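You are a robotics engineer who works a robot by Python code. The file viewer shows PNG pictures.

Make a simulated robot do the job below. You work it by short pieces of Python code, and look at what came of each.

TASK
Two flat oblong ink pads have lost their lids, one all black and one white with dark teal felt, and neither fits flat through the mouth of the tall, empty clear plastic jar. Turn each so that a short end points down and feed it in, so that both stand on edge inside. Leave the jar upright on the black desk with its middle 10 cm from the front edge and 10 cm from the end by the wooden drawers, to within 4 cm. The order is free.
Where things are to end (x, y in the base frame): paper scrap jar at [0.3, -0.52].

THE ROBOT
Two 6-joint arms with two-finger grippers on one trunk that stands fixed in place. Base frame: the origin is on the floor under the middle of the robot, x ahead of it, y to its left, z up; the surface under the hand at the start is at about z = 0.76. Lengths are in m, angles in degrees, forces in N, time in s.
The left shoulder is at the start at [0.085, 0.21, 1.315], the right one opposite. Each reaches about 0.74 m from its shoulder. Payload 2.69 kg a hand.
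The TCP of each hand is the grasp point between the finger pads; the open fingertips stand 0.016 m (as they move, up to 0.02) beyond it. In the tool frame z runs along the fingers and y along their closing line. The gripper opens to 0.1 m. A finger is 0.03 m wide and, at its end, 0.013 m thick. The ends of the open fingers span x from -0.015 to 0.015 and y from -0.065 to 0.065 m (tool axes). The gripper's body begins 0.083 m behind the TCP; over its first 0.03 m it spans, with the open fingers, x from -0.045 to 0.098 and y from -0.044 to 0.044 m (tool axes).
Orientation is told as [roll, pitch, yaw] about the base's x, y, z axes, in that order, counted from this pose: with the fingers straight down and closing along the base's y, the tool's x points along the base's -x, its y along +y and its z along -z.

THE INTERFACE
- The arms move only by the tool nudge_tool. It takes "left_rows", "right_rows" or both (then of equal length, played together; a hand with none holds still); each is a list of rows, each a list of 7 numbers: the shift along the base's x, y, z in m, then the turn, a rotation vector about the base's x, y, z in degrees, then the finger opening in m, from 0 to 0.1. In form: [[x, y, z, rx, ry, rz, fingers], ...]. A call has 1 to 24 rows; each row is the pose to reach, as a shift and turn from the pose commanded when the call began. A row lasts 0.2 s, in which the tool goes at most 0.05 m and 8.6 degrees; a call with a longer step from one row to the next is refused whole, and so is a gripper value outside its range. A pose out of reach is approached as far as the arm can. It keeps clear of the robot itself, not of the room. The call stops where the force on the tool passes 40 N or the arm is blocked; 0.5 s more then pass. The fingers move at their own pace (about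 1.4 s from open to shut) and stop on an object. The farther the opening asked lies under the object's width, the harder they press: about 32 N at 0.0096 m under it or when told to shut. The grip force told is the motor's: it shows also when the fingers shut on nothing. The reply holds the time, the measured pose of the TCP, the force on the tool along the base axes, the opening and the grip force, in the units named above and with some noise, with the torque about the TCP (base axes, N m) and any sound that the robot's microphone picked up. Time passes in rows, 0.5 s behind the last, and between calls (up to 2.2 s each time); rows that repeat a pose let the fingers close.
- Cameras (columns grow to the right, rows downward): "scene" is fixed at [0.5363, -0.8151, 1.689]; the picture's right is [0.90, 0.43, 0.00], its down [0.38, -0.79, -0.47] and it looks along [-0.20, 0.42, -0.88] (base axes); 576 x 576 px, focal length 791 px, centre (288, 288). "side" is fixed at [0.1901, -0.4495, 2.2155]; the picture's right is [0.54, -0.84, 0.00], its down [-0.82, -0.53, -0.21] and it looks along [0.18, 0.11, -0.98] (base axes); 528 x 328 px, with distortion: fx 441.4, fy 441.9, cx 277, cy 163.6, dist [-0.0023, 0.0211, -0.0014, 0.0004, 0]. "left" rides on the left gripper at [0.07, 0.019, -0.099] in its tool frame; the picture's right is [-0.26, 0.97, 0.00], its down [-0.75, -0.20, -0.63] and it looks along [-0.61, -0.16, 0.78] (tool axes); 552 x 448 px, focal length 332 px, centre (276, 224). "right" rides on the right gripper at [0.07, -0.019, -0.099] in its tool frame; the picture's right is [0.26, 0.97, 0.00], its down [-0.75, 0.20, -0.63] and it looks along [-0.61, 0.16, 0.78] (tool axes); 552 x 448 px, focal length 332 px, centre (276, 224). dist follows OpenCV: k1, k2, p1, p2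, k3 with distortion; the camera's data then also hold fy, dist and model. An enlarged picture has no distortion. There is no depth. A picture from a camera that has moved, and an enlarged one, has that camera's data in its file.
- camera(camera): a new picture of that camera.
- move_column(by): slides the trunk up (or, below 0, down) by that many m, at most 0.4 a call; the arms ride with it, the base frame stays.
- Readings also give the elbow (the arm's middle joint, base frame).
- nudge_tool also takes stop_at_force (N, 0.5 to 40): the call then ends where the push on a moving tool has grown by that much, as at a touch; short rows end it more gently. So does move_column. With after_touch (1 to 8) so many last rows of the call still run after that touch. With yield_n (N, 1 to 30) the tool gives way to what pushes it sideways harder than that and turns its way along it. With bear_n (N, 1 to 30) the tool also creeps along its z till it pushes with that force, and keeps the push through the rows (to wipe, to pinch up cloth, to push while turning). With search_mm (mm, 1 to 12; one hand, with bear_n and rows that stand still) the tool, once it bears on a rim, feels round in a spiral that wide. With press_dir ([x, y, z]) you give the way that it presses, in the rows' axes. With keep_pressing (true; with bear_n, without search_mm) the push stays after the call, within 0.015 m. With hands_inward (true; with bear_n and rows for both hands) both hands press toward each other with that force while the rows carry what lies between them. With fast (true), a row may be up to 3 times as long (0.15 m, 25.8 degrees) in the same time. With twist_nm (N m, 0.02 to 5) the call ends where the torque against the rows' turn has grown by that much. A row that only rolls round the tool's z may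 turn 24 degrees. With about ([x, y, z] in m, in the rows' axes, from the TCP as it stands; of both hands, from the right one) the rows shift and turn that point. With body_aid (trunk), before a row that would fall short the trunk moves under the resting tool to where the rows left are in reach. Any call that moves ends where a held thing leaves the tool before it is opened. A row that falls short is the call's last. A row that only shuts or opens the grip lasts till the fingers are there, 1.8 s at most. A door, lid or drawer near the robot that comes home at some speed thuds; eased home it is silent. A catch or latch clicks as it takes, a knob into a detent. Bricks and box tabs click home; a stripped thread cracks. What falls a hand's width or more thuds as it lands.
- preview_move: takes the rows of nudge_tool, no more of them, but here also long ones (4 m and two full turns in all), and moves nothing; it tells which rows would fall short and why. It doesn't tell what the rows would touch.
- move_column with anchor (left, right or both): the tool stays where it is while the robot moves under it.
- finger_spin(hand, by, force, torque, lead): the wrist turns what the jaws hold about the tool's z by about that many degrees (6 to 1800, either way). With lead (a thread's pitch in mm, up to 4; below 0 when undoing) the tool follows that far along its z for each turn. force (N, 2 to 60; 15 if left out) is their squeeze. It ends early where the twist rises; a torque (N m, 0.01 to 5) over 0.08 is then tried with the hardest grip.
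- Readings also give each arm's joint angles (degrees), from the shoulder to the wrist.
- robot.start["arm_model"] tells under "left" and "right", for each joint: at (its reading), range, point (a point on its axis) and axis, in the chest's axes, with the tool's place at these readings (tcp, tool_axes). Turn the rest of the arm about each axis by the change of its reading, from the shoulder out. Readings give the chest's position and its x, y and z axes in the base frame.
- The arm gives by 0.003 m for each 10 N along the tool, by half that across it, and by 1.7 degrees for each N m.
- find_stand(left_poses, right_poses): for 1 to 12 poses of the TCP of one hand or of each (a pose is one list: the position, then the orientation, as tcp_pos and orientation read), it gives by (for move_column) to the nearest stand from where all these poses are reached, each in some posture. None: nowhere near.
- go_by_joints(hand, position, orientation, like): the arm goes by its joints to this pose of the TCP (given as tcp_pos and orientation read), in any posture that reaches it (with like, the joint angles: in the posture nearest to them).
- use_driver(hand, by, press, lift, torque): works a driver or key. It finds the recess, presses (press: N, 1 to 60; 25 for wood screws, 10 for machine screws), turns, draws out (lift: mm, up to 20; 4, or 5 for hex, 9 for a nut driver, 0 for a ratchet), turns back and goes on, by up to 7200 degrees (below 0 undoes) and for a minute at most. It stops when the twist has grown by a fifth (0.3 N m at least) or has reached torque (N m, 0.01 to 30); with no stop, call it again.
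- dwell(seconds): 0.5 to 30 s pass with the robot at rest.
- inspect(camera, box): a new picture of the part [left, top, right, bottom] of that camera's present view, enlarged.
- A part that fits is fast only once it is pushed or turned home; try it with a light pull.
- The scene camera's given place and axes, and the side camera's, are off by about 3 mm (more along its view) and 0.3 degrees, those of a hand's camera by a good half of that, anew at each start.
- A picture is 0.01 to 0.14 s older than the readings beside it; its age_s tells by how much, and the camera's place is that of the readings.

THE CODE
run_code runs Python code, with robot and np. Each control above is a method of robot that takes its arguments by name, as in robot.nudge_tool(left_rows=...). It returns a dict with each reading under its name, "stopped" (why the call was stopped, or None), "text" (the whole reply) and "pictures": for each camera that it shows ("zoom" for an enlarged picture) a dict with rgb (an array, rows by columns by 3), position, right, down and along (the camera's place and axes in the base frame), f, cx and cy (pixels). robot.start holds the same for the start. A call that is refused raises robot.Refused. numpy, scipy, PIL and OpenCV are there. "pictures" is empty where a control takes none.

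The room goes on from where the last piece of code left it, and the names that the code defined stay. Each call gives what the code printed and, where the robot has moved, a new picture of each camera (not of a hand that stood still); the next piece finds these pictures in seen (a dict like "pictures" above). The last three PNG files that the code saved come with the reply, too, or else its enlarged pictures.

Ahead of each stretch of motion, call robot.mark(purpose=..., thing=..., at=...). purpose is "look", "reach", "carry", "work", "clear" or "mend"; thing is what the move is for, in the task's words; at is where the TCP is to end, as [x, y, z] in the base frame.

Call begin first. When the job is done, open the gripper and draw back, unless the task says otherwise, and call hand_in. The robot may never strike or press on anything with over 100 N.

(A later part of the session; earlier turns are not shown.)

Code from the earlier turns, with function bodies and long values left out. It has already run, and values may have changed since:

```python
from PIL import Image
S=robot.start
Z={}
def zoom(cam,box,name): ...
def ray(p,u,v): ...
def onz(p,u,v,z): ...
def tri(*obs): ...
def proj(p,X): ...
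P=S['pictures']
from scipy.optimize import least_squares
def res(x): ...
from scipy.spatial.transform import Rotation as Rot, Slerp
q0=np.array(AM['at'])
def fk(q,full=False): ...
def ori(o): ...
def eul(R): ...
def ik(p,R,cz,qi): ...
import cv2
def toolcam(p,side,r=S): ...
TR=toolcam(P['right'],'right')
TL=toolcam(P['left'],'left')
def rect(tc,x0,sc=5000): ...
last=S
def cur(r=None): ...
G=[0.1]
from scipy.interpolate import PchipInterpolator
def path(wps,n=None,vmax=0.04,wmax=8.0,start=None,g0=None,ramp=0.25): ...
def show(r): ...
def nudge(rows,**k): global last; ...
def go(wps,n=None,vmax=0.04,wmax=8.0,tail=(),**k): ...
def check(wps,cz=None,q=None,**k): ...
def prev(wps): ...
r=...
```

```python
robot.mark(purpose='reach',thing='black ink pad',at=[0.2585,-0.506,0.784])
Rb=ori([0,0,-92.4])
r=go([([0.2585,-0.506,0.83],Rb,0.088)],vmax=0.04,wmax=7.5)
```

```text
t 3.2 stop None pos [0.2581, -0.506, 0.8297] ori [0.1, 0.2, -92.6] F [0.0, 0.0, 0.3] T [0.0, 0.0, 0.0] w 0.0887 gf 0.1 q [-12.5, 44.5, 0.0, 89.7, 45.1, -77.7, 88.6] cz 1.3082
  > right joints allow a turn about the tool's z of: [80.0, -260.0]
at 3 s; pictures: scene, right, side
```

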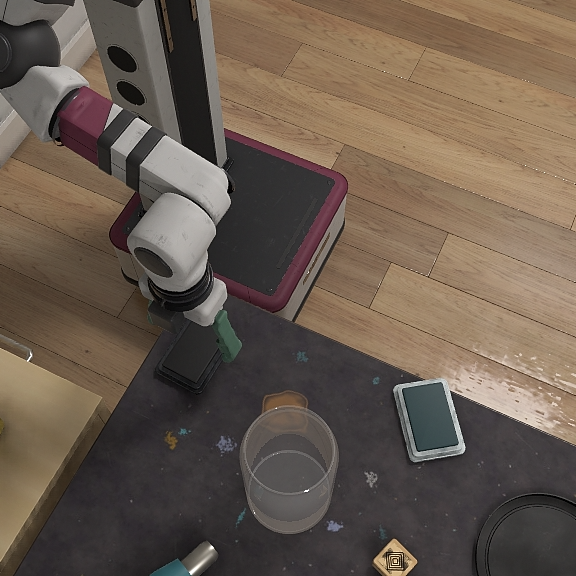

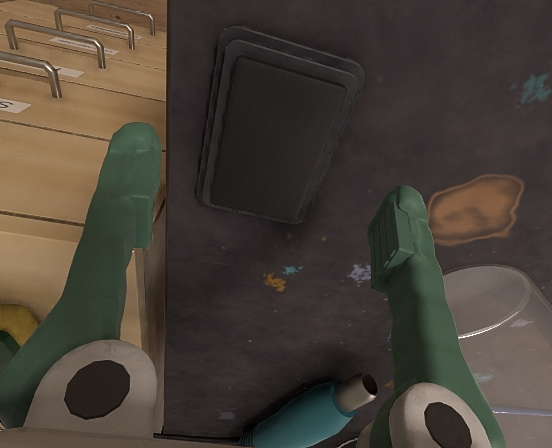

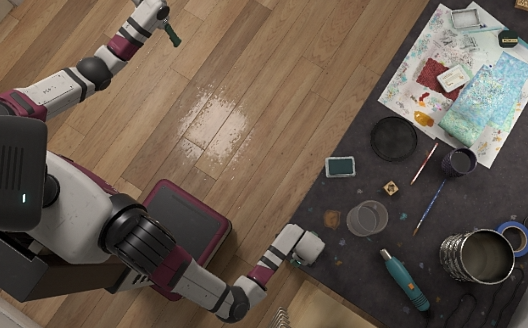

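```python
H1=seen['right']
def zoom(cam,box,name,save=True):
    r=robot.inspect(camera=cam,box=box)
    p=r['pictures']['zoom']; Z[name]=p
    if save: Image.fromarray(p['rgb']).save(name+'.png')
    return p
def rrect(a,b,r,z):
    pts=[]
    for k,(sx,sy) in enumerate([(1,1),(-1,1),(-1,-1),(1,-1)]):
        for t in np.linspace(0,np.pi/2,6)+k*np.pi/2: pts.append([sx*(a/2-r)+r*np.cos(t),sy*(b/2-r)+r*np.sin(t),z])
    return np.array(pts+pts[:1])
def padm(c,R):
    return [l@R.T+c for l in [rrect(.0962,.0672,.006,0),rrect(.0962,.0672,.006,.005),rrect(.089,.06,.005,.011),rrect(.0795,.05,.002,.0155)]]
def Rz(a): return Rot.from_euler('z',a,degrees=True).as_matrix()
def circ(c,r,z): t=np.linspace(0,2*np.pi,73);return np.c_[c[0]+r*np.cos(t),c[1]+r*np.sin(t),np.full(73,z)]
def over(p,lines,name,sc=2,gam=1.0):
    im=cv2.resize((255*(p['rgb']/255.)**gam).astype(np.uint8),None,fx=sc,fy=sc,interpolation=cv2.INTER_CUBIC)
    cols=[(255,0,0),(0,255,0),(0,160,255),(255,255,0),(255,0,255),(0,255,255)]
    for i,l in enumerate(lines):
        uv=proj(p,l)*sc
        cv2.polylines(im,[np.round(uv*16).astype(np.int32)],False,cols[i%6],1,cv2.LINE_AA,4)
    Image.fromarray(im).save(name+'.png')
p=zoom('right',[165,10,395,240],'r_black',False)
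over(p,[],'a',gam=0.8)
over(p,padm([0.2588,-0.506,0.7635],Rz(87.6)),'b')
zoom('right',[400,230,552,448],'r_jar2')
print(tri((H1,274,282),(Z['s_corner'],302,336)),tri((H1,292,270),(Z['s_corner'],324,321)),tri((H1,535,91),(Z['s_corner'],533,188),(Z['r_jar'],505,123)))
```

```text
(array([ 0.2836, -0.6191,  0.7623]), array([0.0014, 0.0014])) (array([ 0.2928, -0.6033,  0.763 ]), array([0.0007, 0.0007])) (array([ 0.3797, -0.4542,  0.7627]), array([0.0037, 0.0025, 0.0016]))
at 3 s; pictures: a.png, b.png, r_jar2.png
```

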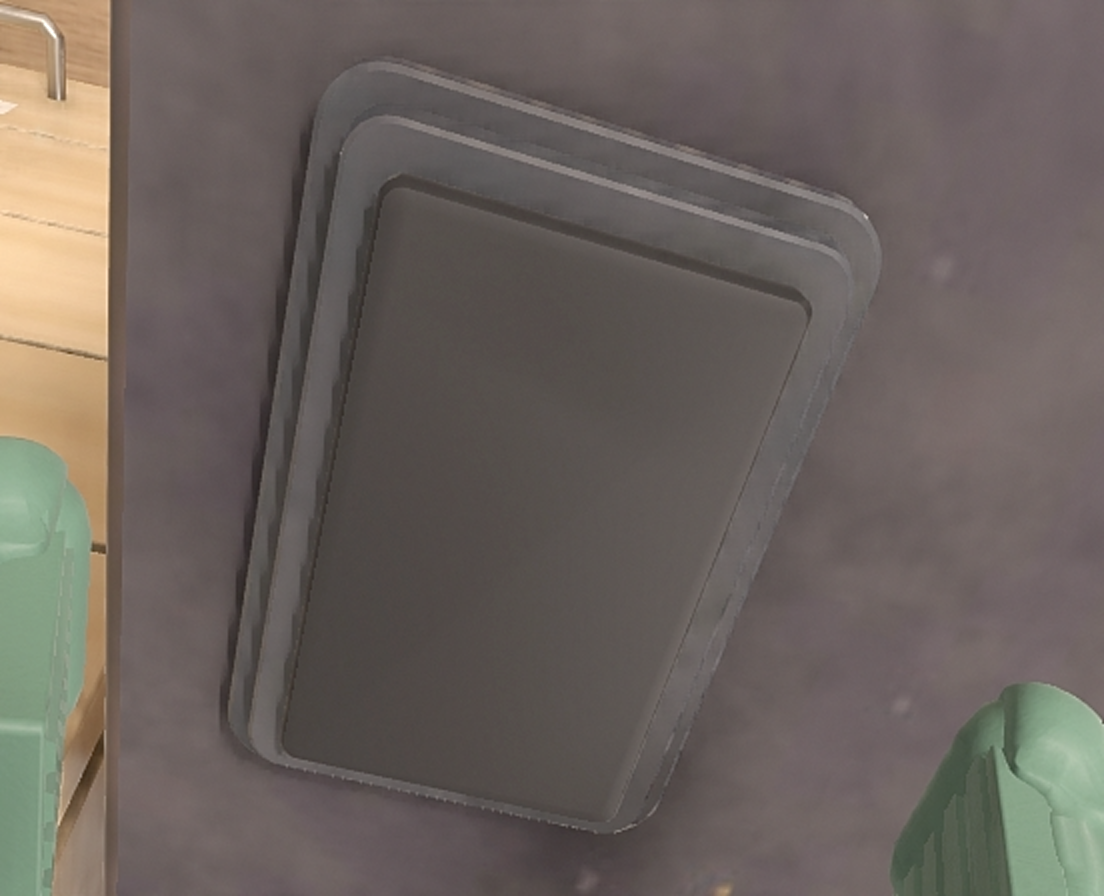

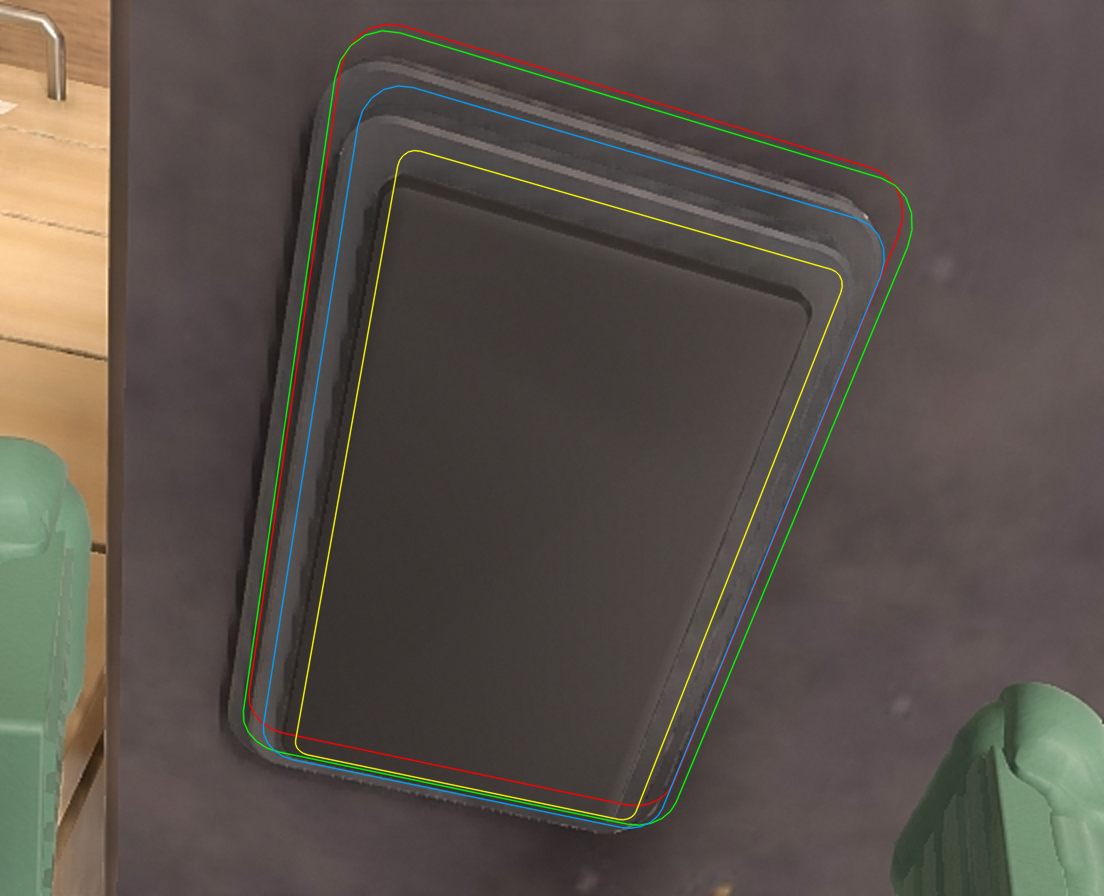

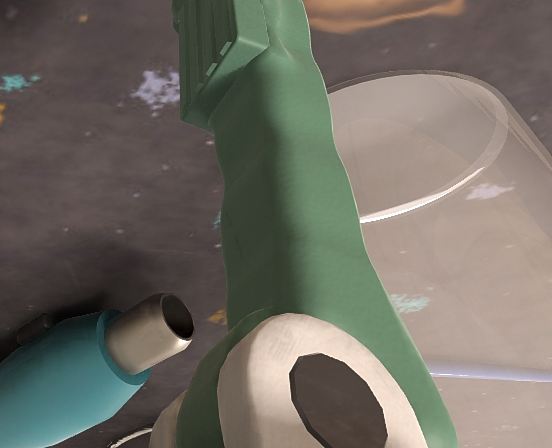

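```python
Z['H1']=H1;Z['s_full']=P['scene'];Z['r_full']=P['right']
def kind(n): return {'s':0,'d':1}.get(n[0],2)
OBS=[] # (group, [(pic,u,v),...])
for a,b,c in [((156,135),(338,148),(170,101)),((347,106),(400,264),(170,56)),((427,402),(201,328),(241,55)),((228,436),(130,220),(243,99))]:
    OBS.append(('felt',[('s_white',*a),('r_white',*b),('d_jar',*c)]))
for a,b in [((267,95),(194,90)),((426,174),(405,152)),((270,420),(308,412)),((106,337),(141,376))]:
    OBS.append(('felt',[('s_black',*a),('r_black',*b)]))
OBS+= [('desk',[('s_white',30,98),('r_white',364,34),('d_jar',153,129)]),
('desk',[('s_white',154,75),('r_white',410,121)]),
('desk',[('s_white',54,209),('r_white',280,65)]),
('desk',[('s_corner',533,188),('r_jar',505,123),('H1',535,91)]),
('desk',[('s_jar',448,508),('r_jar',179,261),('d_jar2',306,89),('r_jar2',489,191)]),
('desk',[('s_corner',302,336),('H1',274,282),('d_corner',323,161)]),
('desk',[('s_corner',324,321),('H1',292,270),('d_corner',319,148)]),
('desk',[('s_black',498,217),('r_black',471,134)]),
('desk',[('s_black',458,444),('r_black',450,352)]),
('desk',[('s_black',325,562),('r_black',361,445)]),
('desk',[('s_black',238,531),('r_black',294,441)]),
('desk',[('d_jar2',479,148),('r_jar',15,257)]),
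]
def adj(p,c):
    B=np.c_[p['right'],p['down'],p['along']];B2=B@Rot.from_rotvec(c[3:]).as_matrix()
    q=dict(p);q['position']=np.array(p['position'])+B@c[:3];q['right'],q['down'],q['along']=B2.T;return q
ZD_PRIOR=[0.76,0.005]
def bundle():
    X0=np.array([tri(*[(Z[n],u,v) for n,u,v in o])[0] for g,o in OBS])
    def f(x):
        C=x[:18].reshape(3,6);zd,zf=x[18:20];X=x[20:].reshape(-1,3);r=[]
        for (g,o),Xi in zip(OBS,X):
            for n,u,v in o:
                p=adj(Z[n],C[kind(n)]);r+=list((proj(p,Xi)[0]-[u+.5,v+.5])/(2.0 if g=='felt' else 1.3))
            if g in('desk','felt'):r.append((Xi[2]-(zd if g=='desk' else zf))/2e-4)
        for k,s in enumerate([1,1,.55]): r+=list(C[k]/(s*np.array([.002,.002,.004,.004,.004,.004])))
        t=adj(TR,C[2]) # finger hubs are symmetric in the tool frame
        def onx(u,v,x0): o,d=ray(t,u,v);return o+d*(x0-o[0])/d[0]
        a,b=onx(98,390,.012),onx(448,427,.012);r+=[(a[1]+b[1])/.001,(a[2]-b[2])/.0006]
        r.append((zd-ZD_PRIOR[0])/ZD_PRIOR[1])
        return np.array(r)
    o=least_squares(f,np.r_[np.zeros(18),.762,.777,X0.ravel()],loss='soft_l1',x_scale=1e-3)
    print(o.x[:18].reshape(3,6),'zd,zf',o.x[18:20],'rms',np.sqrt(np.mean(o.fun**2)))
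    return o.x[:18].reshape(3,6),o.x[18],o.x[19],o.x[20:].reshape(-1,3)
C,zd,zf,X=bundle()
print(X[:8],X[:4].mean(0),X[4:8].mean(0))
print([np.linalg.norm(X[i]-X[j]).round(4) for i,j in[(0,1),(1,2),(4,5),(5,6)]])
def A(n): return adj(Z[n],C[kind(n)])
print(onz(A('H1'),167,20,zd),onz(A('H1'),165,400,zd),onz(A('r_white'),465,0,zd),onz(A('r_white'),360,447,zd),onz(A('s_black'),433,0,zd))
```

```text
[[-0.0001  0.0002 -0.0035 -0.0021 -0.0026 -0.0004]
 [-0.0003  0.0003  0.0001 -0.0018 -0.0018  0.001 ]
 [-0.0008 -0.0009 -0.0027  0.0019  0.0002  0.0014]] zd,zf [0.7598 0.7755] rms 0.4267112561887364
[[ 0.5109 -0.4445  0.7755]
 [ 0.5519 -0.4159  0.7755]
 [ 0.5973 -0.4806  0.7755]
 [ 0.5564 -0.5095  0.7755]
 [ 0.2334 -0.4675  0.7755]
 [ 0.2828 -0.4699  0.7755]
 [ 0.2796 -0.5486  0.7755]
 [ 0.2294 -0.5467  0.7754]] [ 0.5541 -0.4627  0.7755] [ 0.2563 -0.5082  0.7755]
[np.float64(0.05), np.float64(0.079), np.float64(0.0495), np.float64(0.0788)]
[ 0.1998 -0.4632  0.7598] [ 0.2022 -0.8439  0.7598] [ 0.4572 -0.4147  0.7598] [ 0.6535 -0.4142  0.7598] [ 0.2552 -0.4158  0.7598]
at 3 s; pictures: none, as the robot has not moved
```

```python
robot.mark(purpose='reach',thing='black ink pad',at=[0.2563,-0.508,0.7815])
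r=go([([0.2563,-0.508,0.7815],Rb,0.082)],n=5,stop_at_force=6)
if not r['stopped']:
    r=nudge(np.array([[0,0,0,0,0,0,0.057]]))
```

```text
t 5.5 stop None pos [0.2559, -0.5069, 0.7815] ori [0.3, 0.0, -92.3] F [-0.5, -1.1, -0.5] T [0.0, -0.01, 0.04] w 0.0829 gf 0.0 q [-7.9, 38.1, 0.0, 76.0, 40.3, -71.3, 80.8] cz 1.3082
  > right joints allow a turn about the tool's z of: [90.0, -250.0]
t 6.9 stop None pos [0.2565, -0.5061, 0.7847] ori [0.1, -0.4, -92.2] F [-0.9, -0.9, 5.5] T [-0.03, -0.17, -0.05] w 0.0645 gf 20.9 q [-8.1, 38.2, 0.0, 76.8, 39.9, -71.7, 81.3] cz 1.3086
  > right joints allow a turn about the tool's z of: [90.0, -250.0]
at 7 s; pictures: scene, right, side
```

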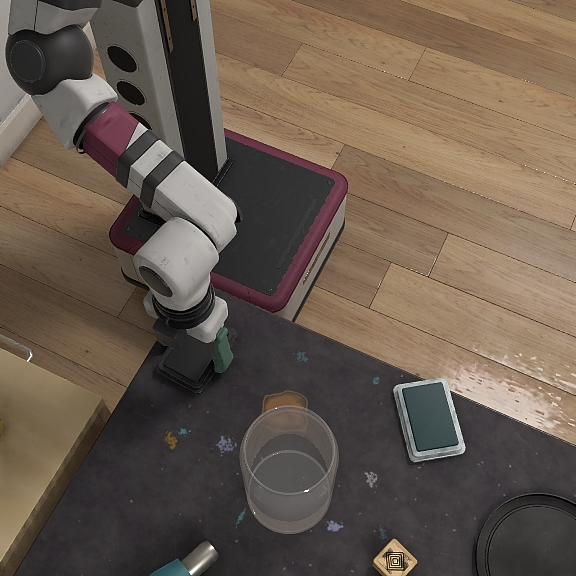

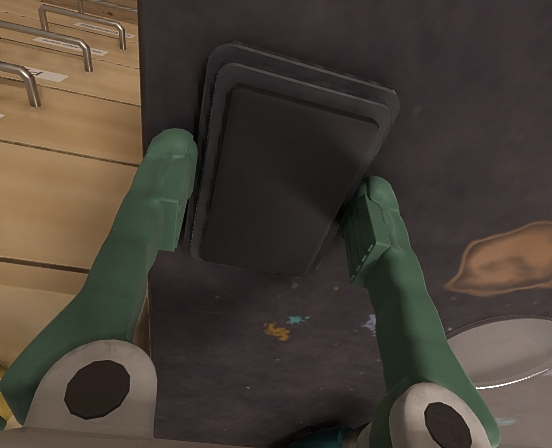

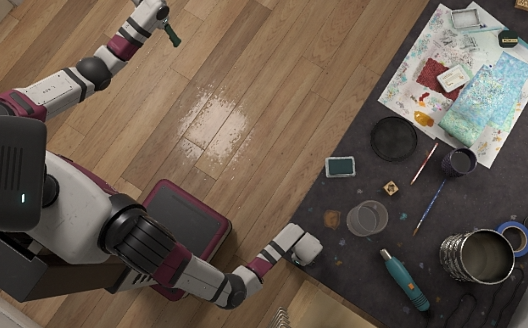

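```python
p=zoom('right',[130,20,440,300],'r_b2',False)
over(p,[],'a',gam=0.8)
over(A('r_b2'),padm([0.2563,-0.5082,0.76],Rz(87.6)),'b')
zoom('scene',[145,305,245,405],'s_b2')
```

```text
at 7 s; pictures: a.png, b.png, s_b2.png
```

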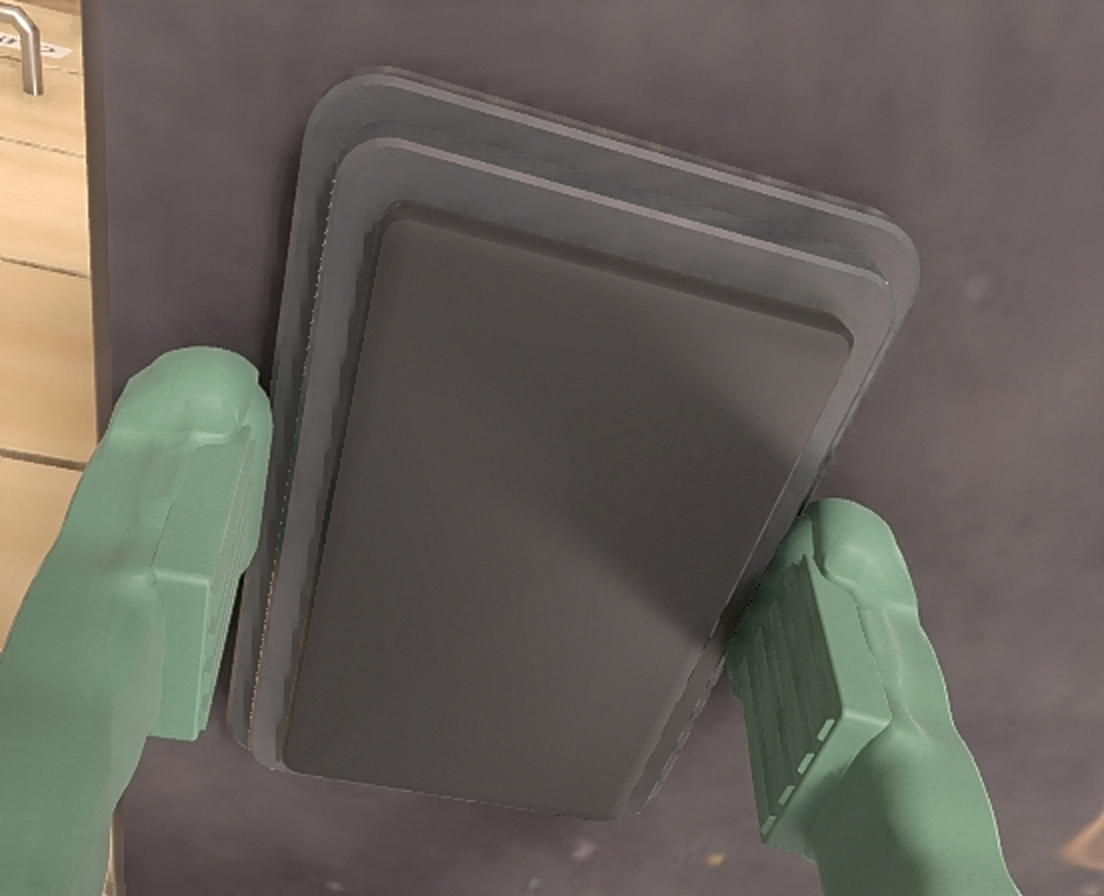

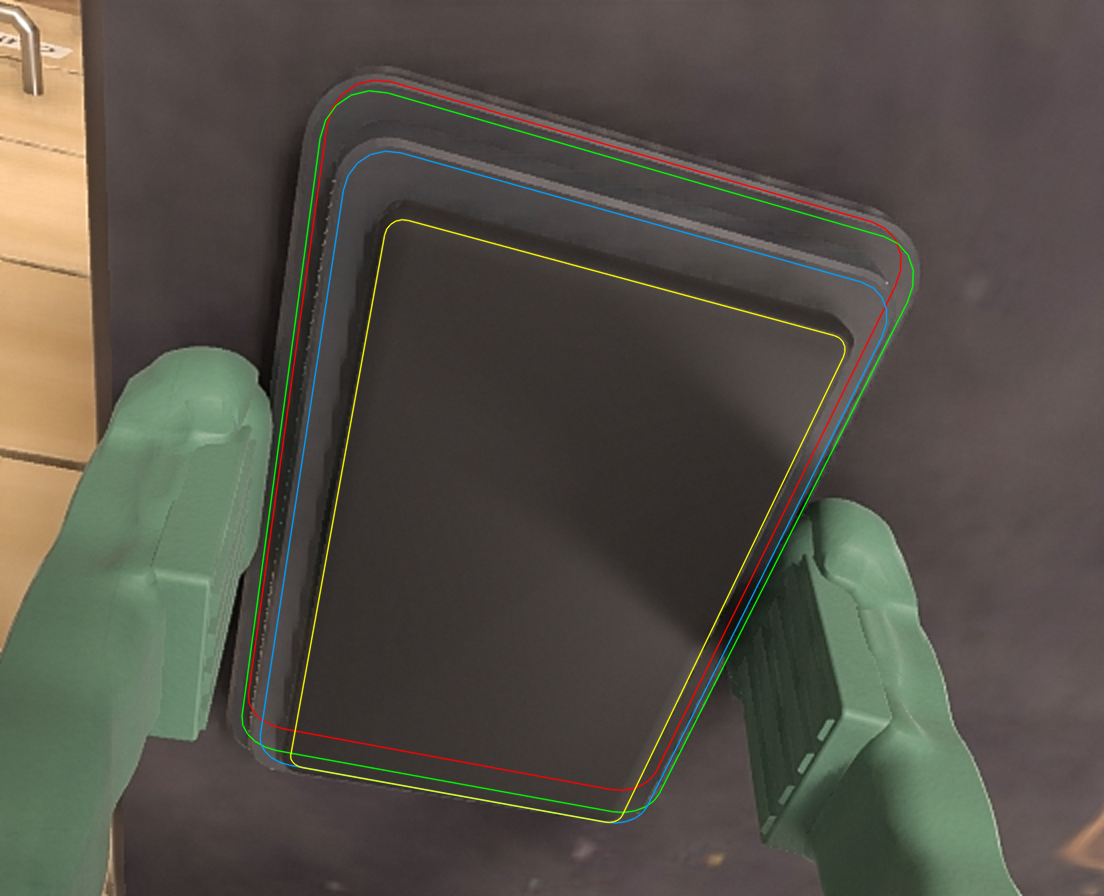

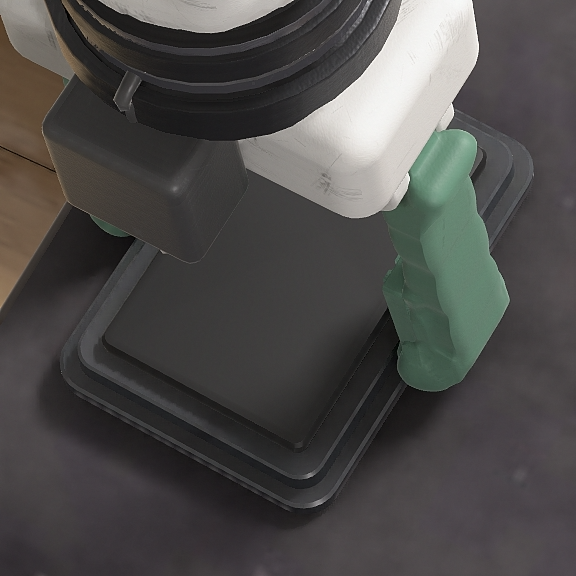

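```python
robot.mark(purpose='carry',thing='black ink pad',at=[0.39,-0.4305,0.785])
Rb2=ori([0,0,-75])
r=go([([0.262,-0.503,0.802],ori([0,0,-92]),0.057),([0.33,-0.464,0.806],ori([0,0,-83]),0.057),([0.39,-0.4305,0.797],Rb2,0.057)],vmax=0.025)
```

```text
t 8.0 stop stopped in row 4 (right hand): the held thing left the tool; the commanded pose is now the measured one pos [0.2936, -0.4842, 0.8022] ori [-0.2, 0.2, -87.3] F [0.7, -0.2, -0.1] T [0.03, 0.02, 0.0] w 0.0568 gf 0.0 q [-3.7, 36.7, 0.0, 79.9, 37.7, -78.5, 80.1] cz 1.308
  > right joints allow a turn about the tool's z of: [90.0, -250.0]
  > stopped in row 4 (right hand): the held thing left the tool; the commanded pose is now the measured one
at 8 s; pictures: scene, right, side
```

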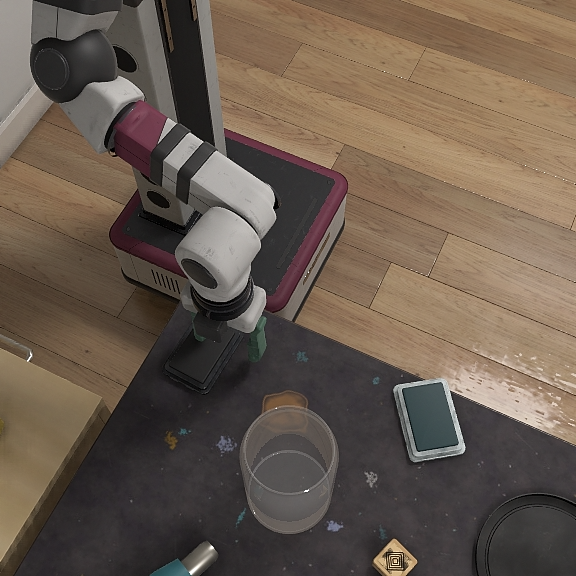

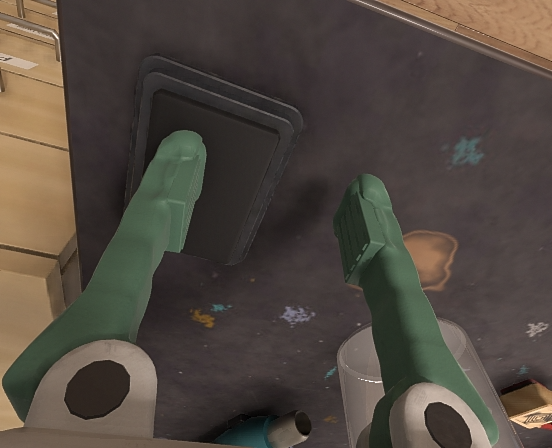

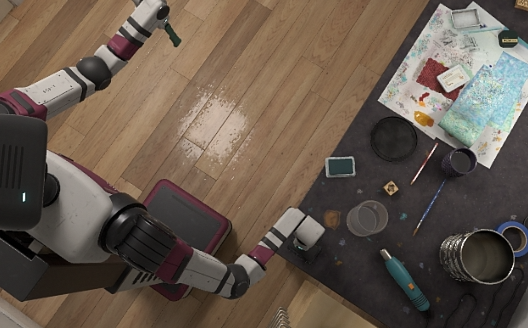

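```python
p=zoom('right',[100,40,380,280],'r_b3',False)
over(p,[],'a',gam=0.8)
zoom('scene',[150,300,280,410],'s_b3')
print(last['text'])
```

```text
clock: 8.0
left_tcp_pos: [0.5625, 0.213, 0.9841]
left_orientation: [0.0, 0.1, 0.0]
left_wrist_force: [0.6, -0.3, -0.8]
left_wrist_torque: [0.0, 0.02, -0.02]
left_gripper_width: 0.1
left_gripper_force: 0.1
left_joint angles: [51.0, 5.5, 0.0, 58.0, 10.0, -106.6, 12.0]
left_elbow: [0.3239, 0.2024, 1.1499]
right_tcp_pos: [0.2936, -0.4842, 0.8022]
right_orientation: [-0.2, 0.2, -87.3]
right_wrist_force: [0.7, -0.2, -0.1]
right_wrist_torque: [0.03, 0.02, 0.0]
right_gripper_width: 0.0568
right_gripper_force: 0.0
right_joint angles: [-3.7, 36.7, 0.0, 79.9, 37.7, -78.5, 80.1]
right_elbow: [0.0783, -0.3869, 1.0736]
right joints allow a turn about the tool's z of: [90.0, -250.0]
trunk travel left (down, up): [-0.866, 0.074]
chest position: [0.0009, 0.0, 1.308]
chest axes: [[1.0, 0.0005, -0.001], [-0.0005, 1.0, -0.0004], [0.001, 0.0004, 1.0]]
stopped in row 4 (right hand): the held thing left the tool; the commanded pose is now the measured one
at 8 s; pictures: a.png, s_b3.png
```

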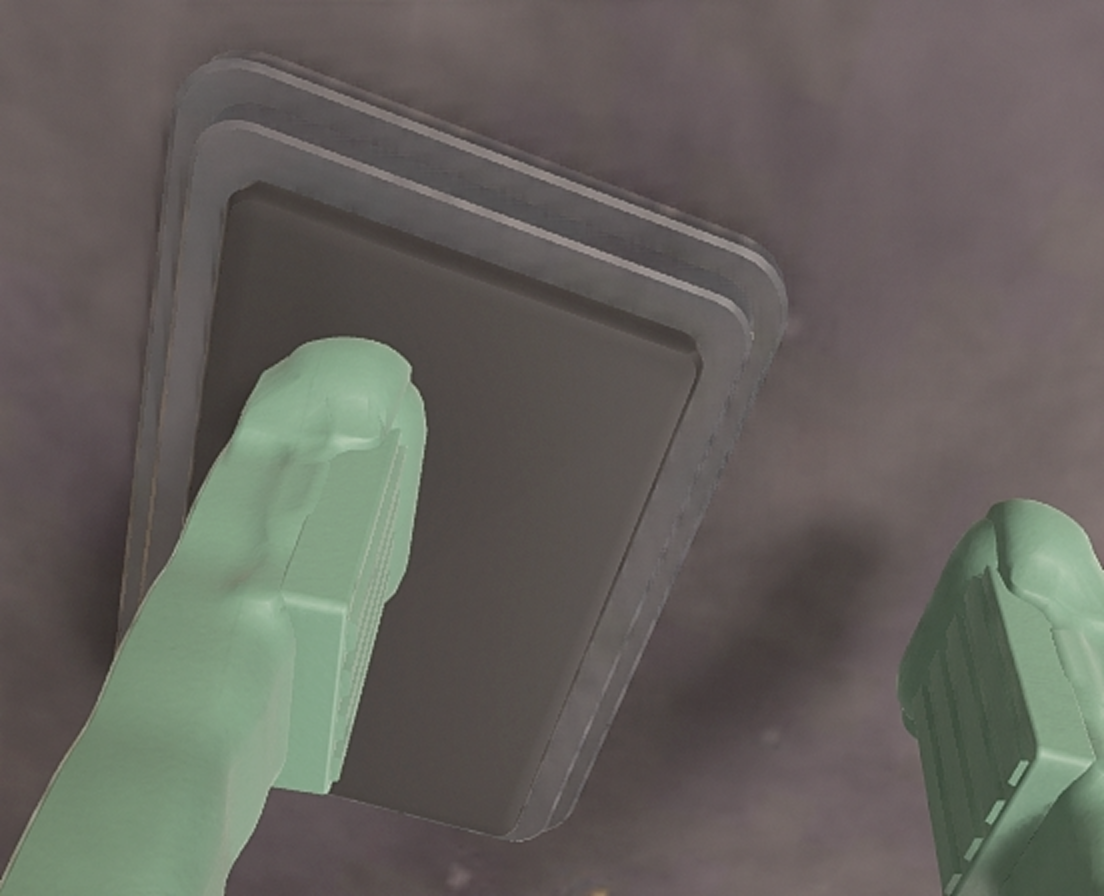

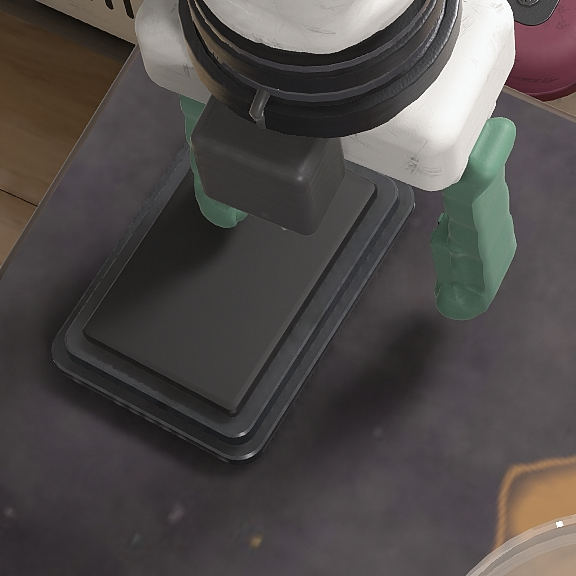

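```python
OBS[15][1].extend([('r_b2',488,144),('r_b3',397,163)])
OBS[16][1].extend([('r_b3',386,368)])
OBS[17][1].extend([('r_b2',357,429)])
OBS[18][1].extend([('r_b2',291,424),('r_b3',229,438)])
C,zd,zf,X=bundle()
def padpose(n,pts,z=None):
    c=np.array([onz(A(n),u,v,z or zf) for u,v in pts]);print(c.round(4));return c
c=padpose('r_b3',[(119,93),(351,176),(257,420)]);print((c[0]+c[2])/2,np.degrees(np.arctan2(*(c[1]-c[2])[[1,0]])))
c=padpose('s_b3',[(378,183),(234,412),(82,334)]);print((c[0]+c[2])/2,np.degrees(np.arctan2(*(c[0]-c[1])[[1,0]])))
Image.fromarray(rect(adj(toolcam(robot.camera(camera='right')['pictures']['right'],'right',last),C[2]),0.012)).save('fr.png')
```

```text
[[-0.0002  0.0004 -0.0056 -0.0028 -0.0025  0.0003]
 [-0.0003  0.0003 -0.0008 -0.0019 -0.0014  0.0011]
 [-0.0009 -0.0012 -0.0024  0.0017 -0.0007  0.0016]] zd,zf [0.7585 0.7742] rms 0.5311008848665392
[[ 0.2411 -0.4646  0.7742]
 [ 0.2905 -0.4672  0.7742]
 [ 0.2876 -0.5472  0.7742]]
[ 0.2644 -0.5059  0.7742] 87.91201556404374
[[ 0.2902 -0.4662  0.7742]
 [ 0.2866 -0.546   0.7742]
 [ 0.2367 -0.5441  0.7742]]
[ 0.2634 -0.5051  0.7742] 87.40043351493794
at 8 s; pictures: fr.png
```

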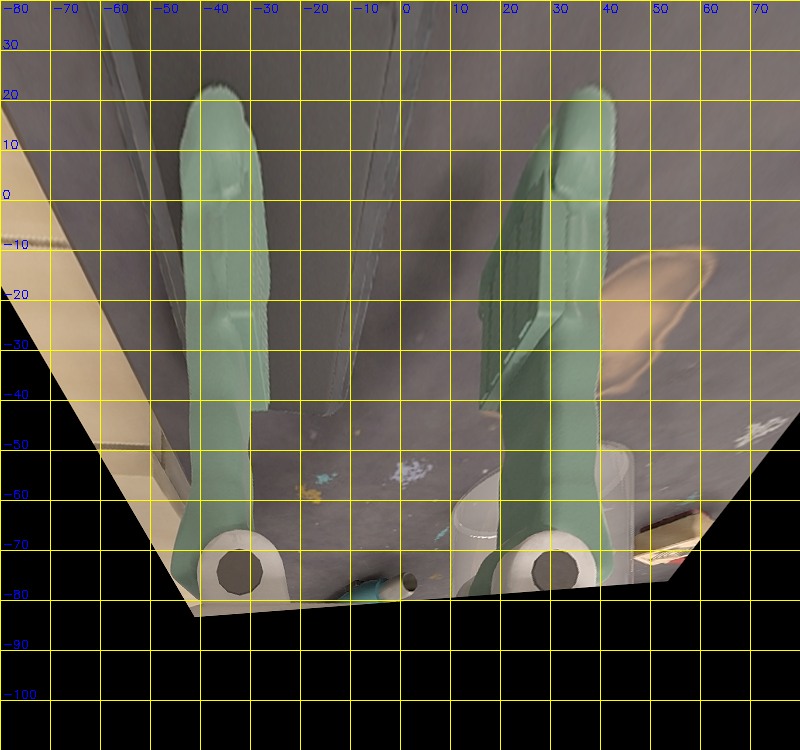

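```python
robot.mark(purpose='mend',thing='black ink pad',at=[0.264,-0.5055,0.78])
G[0]=0.075
r=go([([0.268,-0.503,0.802],ori([0,0,-92]),0.08),([0.264,-0.5058,0.792],Rb,0.08),([0.264,-0.5058,0.776],Rb,0.08)],vmax=0.01,stop_at_force=2.5)
```

```text
t 11.2 stop stopped in row 8 (right hand): the force on the tool changed by as much as was asked; the commanded pose now lies on the row's line, as far along as the tool got pos [0.2649, -0.5074, 0.7794] ori [0.0, -0.2, -92.1] F [-0.2, -0.2, 0.7] T [0.04, 0.03, -0.03] w 0.0801 gf 0.0 q [-5.8, 37.5, 0.0, 73.4, 39.6, -71.3, 79.9] cz 1.309
  > right joints allow a turn about the tool's z of: [90.0, -250.0]
  > stopped in row 8 (right hand): the force on the tool changed by as much as was asked; the commanded pose now lies on the row's line, as far along as the tool got
at 11 s; pictures: scene, right, side
```

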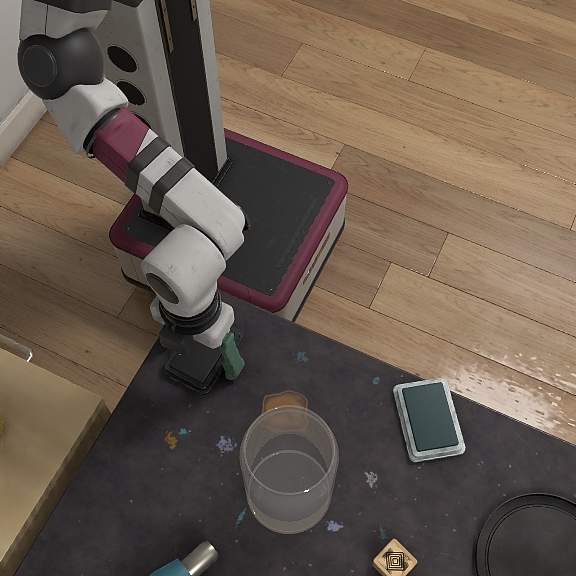

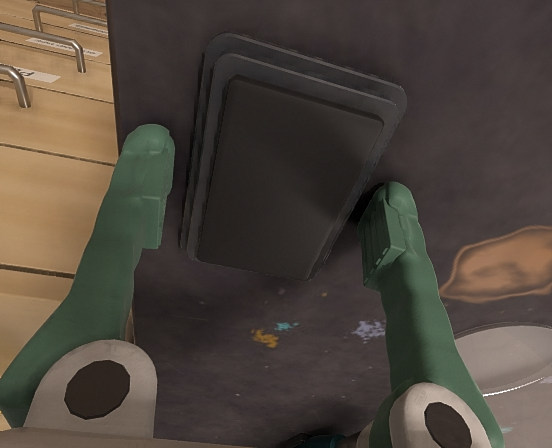

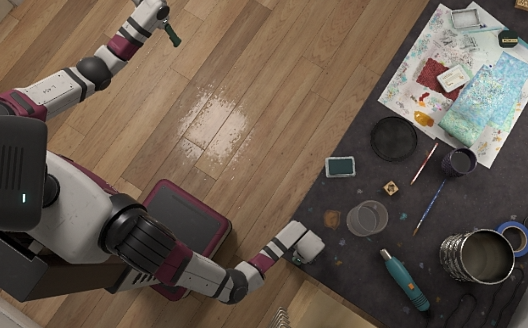

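```python
r=nudge(np.array([[0,0,0.0012,0,0,0,0.072],[0,0,0.0012,0,0,0,0.063]]))
```

```text
t 12.2 stop None pos [0.2648, -0.5076, 0.7827] ori [0.4, -0.4, -92.7] F [-0.6, 0.1, 8.1] T [-0.01, -0.3, -0.02] w 0.0647 gf 5.4 q [-6.4, 38.0, 0.0, 74.7, 39.9, -71.5, 81.0] cz 1.3086
  > right joints allow a turn about the tool's z of: [90.0, -250.0]
at 12 s; pictures: scene, right, side
```

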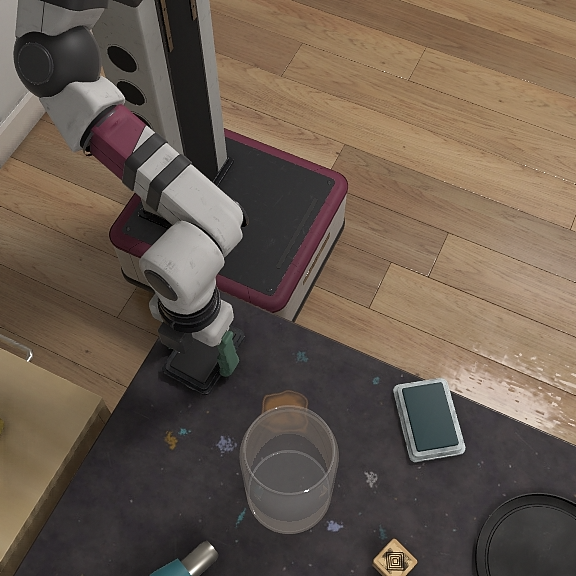

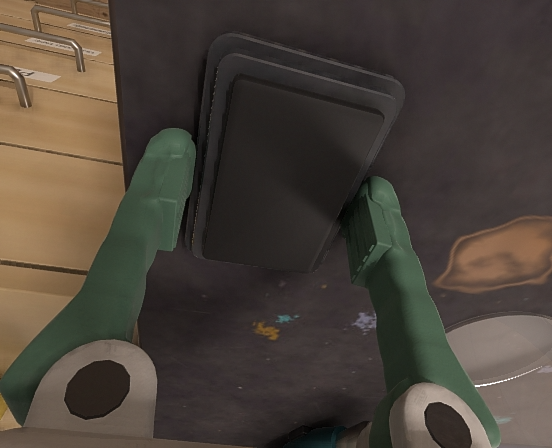

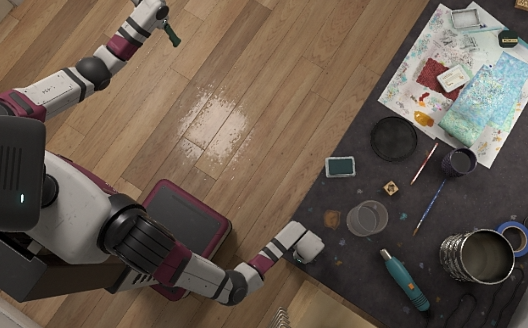

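```python
p=zoom('right',[130,20,440,300],'r_b4',False)
over(p,[],'a',gam=0.7)
p=zoom('scene',[160,315,250,405],'s_b4',False)
over(p,[],'b',gam=0.7)
def rect2(tc,z0,sc=8000):
    ys=np.arange(-0.06,0.06,1/sc);xs=np.arange(0.06,-0.06,-1/sc)
    Y,Xx=np.meshgrid(ys,xs)
    uv=proj(tc,np.c_[Xx.ravel(),Y.ravel(),np.full(Y.size,z0)]).reshape(*Y.shape,2).astype(np.float32)
    im=cv2.remap(tc['rgb'],uv[...,0],uv[...,1],cv2.INTER_CUBIC)
    im=(255*(im/255.)**0.7).astype(np.uint8)
    for y in np.arange(-0.06,0.06,0.01):
        c=int(round((y+0.06)*sc));cv2.line(im,(c,0),(c,im.shape[0]),(255,255,0),1);cv2.putText(im,str(int(round(y*1000))),(c+2,12),0,0.4,(0,0,255))
    for z in np.arange(0.06,-0.06,-0.01):
        c=int(round((0.06-z)*sc));cv2.line(im,(0,c),(im.shape[1],c),(255,255,0),1);cv2.putText(im,str(int(round(z*1000))),(2,c-2),0,0.4,(0,0,255))
    return im
Image.fromarray(rect2(toolcam(A('r_b4'),'right',last),0.0175)).save('c.png')
```

```text
at 12 s; pictures: a.png, b.png, c.png
```

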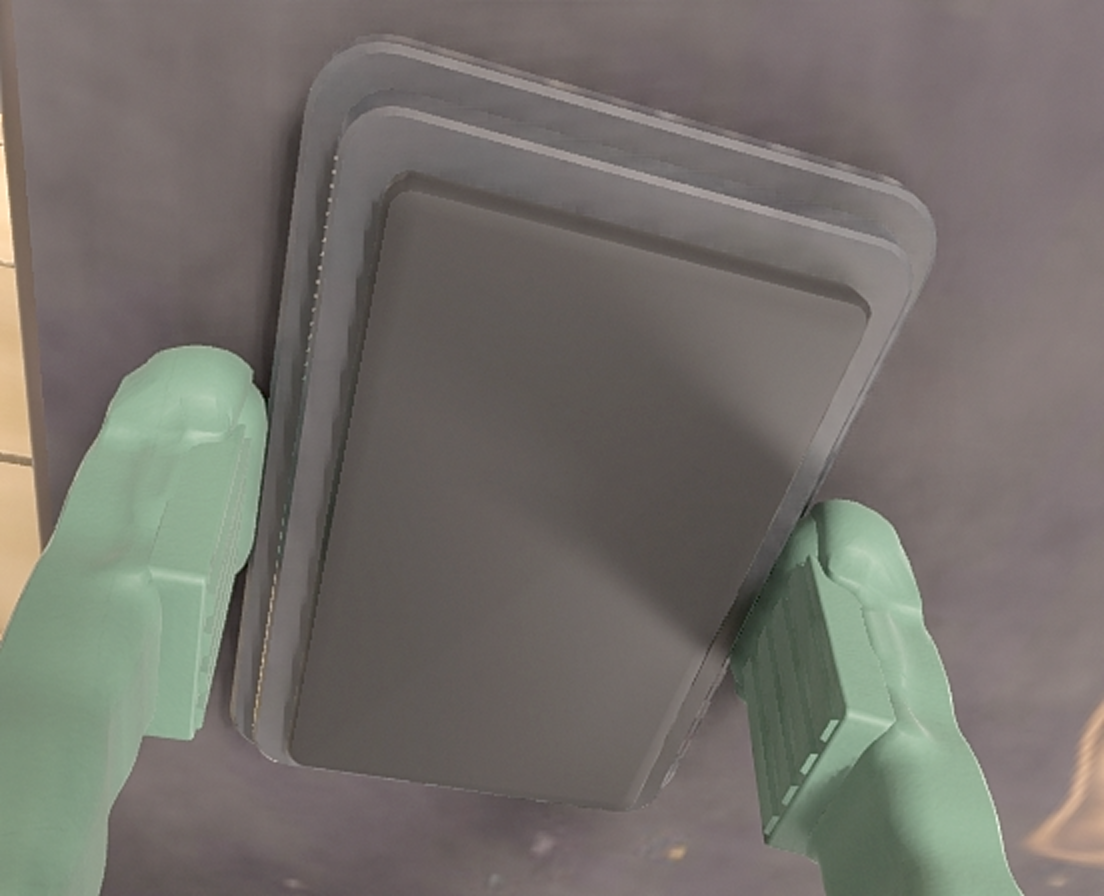

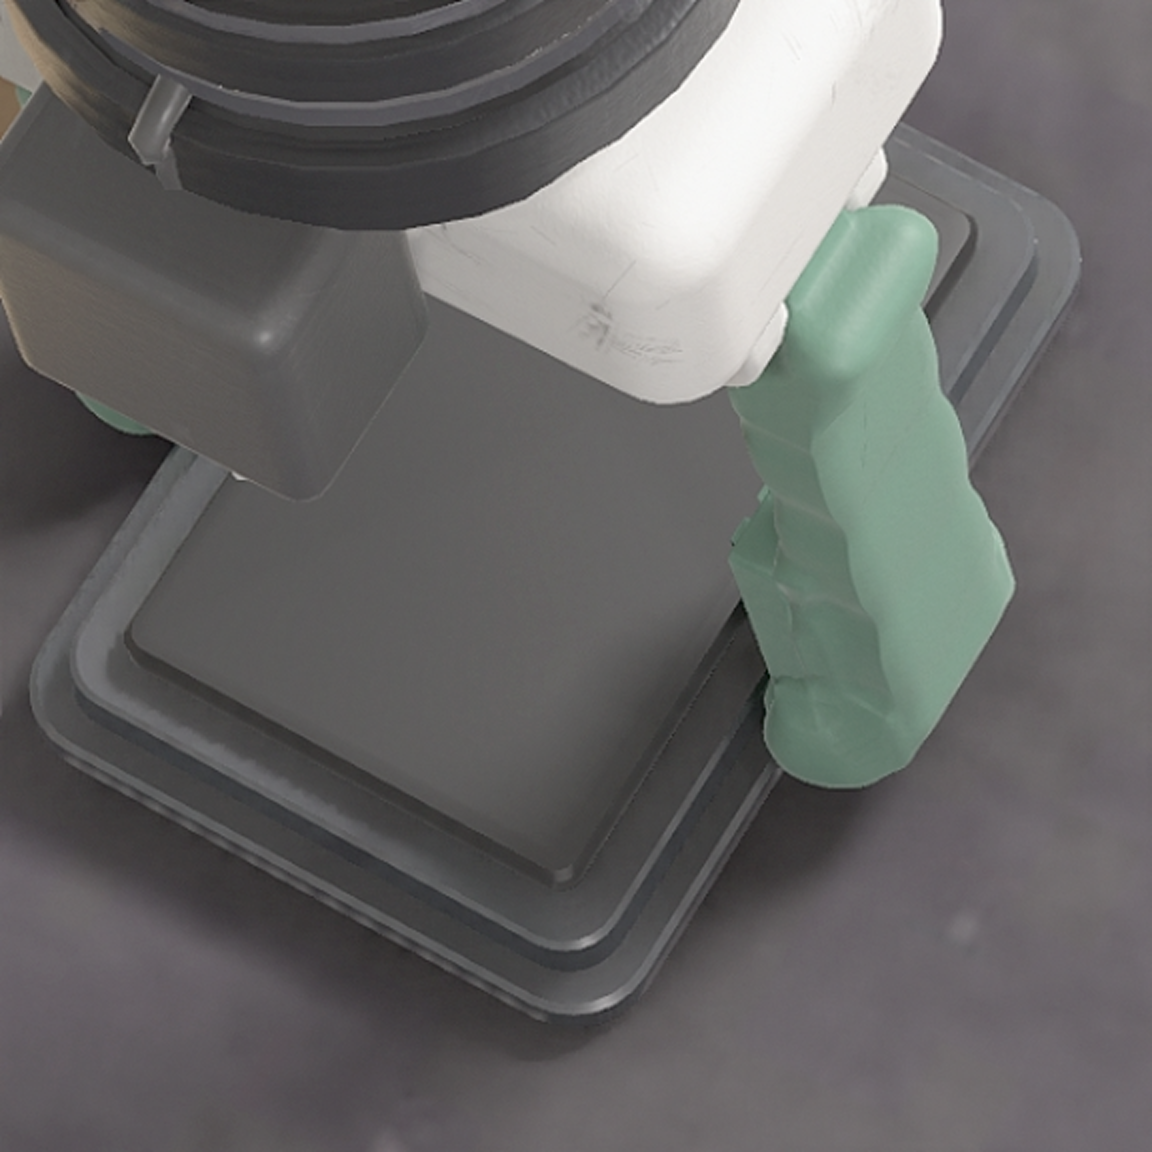

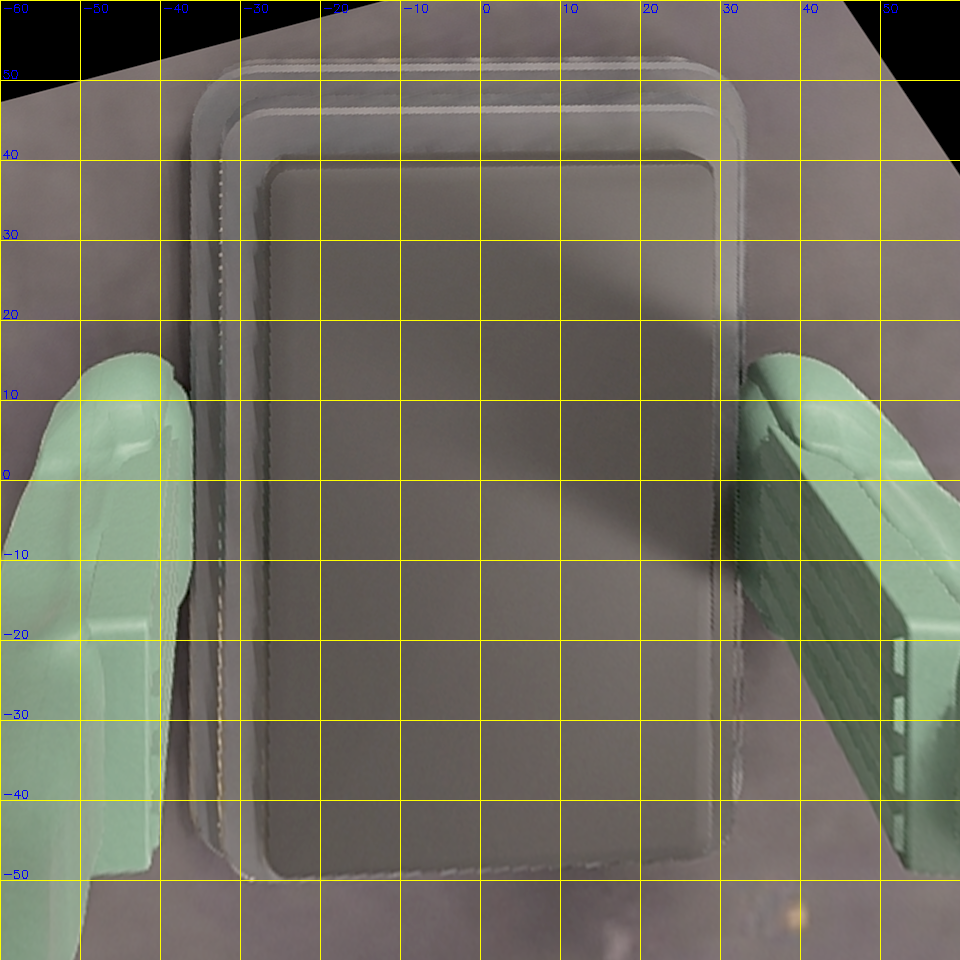

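```python
robot.mark(purpose='carry',thing='black ink pad',at=[0.39,-0.432,0.783])
rows,_,_=path([([0.39,-0.4325,0.7827],Rb2,0.063)],vmax=0.018)
rows[:,2]=0.0025
r=nudge(rows)
```

```text
t 14.5 stop None pos [0.3888, -0.4325, 0.7841] ori [0.1, 0.3, -74.6] F [-0.3, -0.5, 5.0] T [-0.01, -0.12, 0.01] w 0.064 gf 2.8 q [15.9, 25.7, 0.0, 58.7, 26.5, -77.0, 65.6] cz 1.3079
  > right joints allow a turn about the tool's z of: [100.0, -230.0]
at 15 s; pictures: scene, right, side
```

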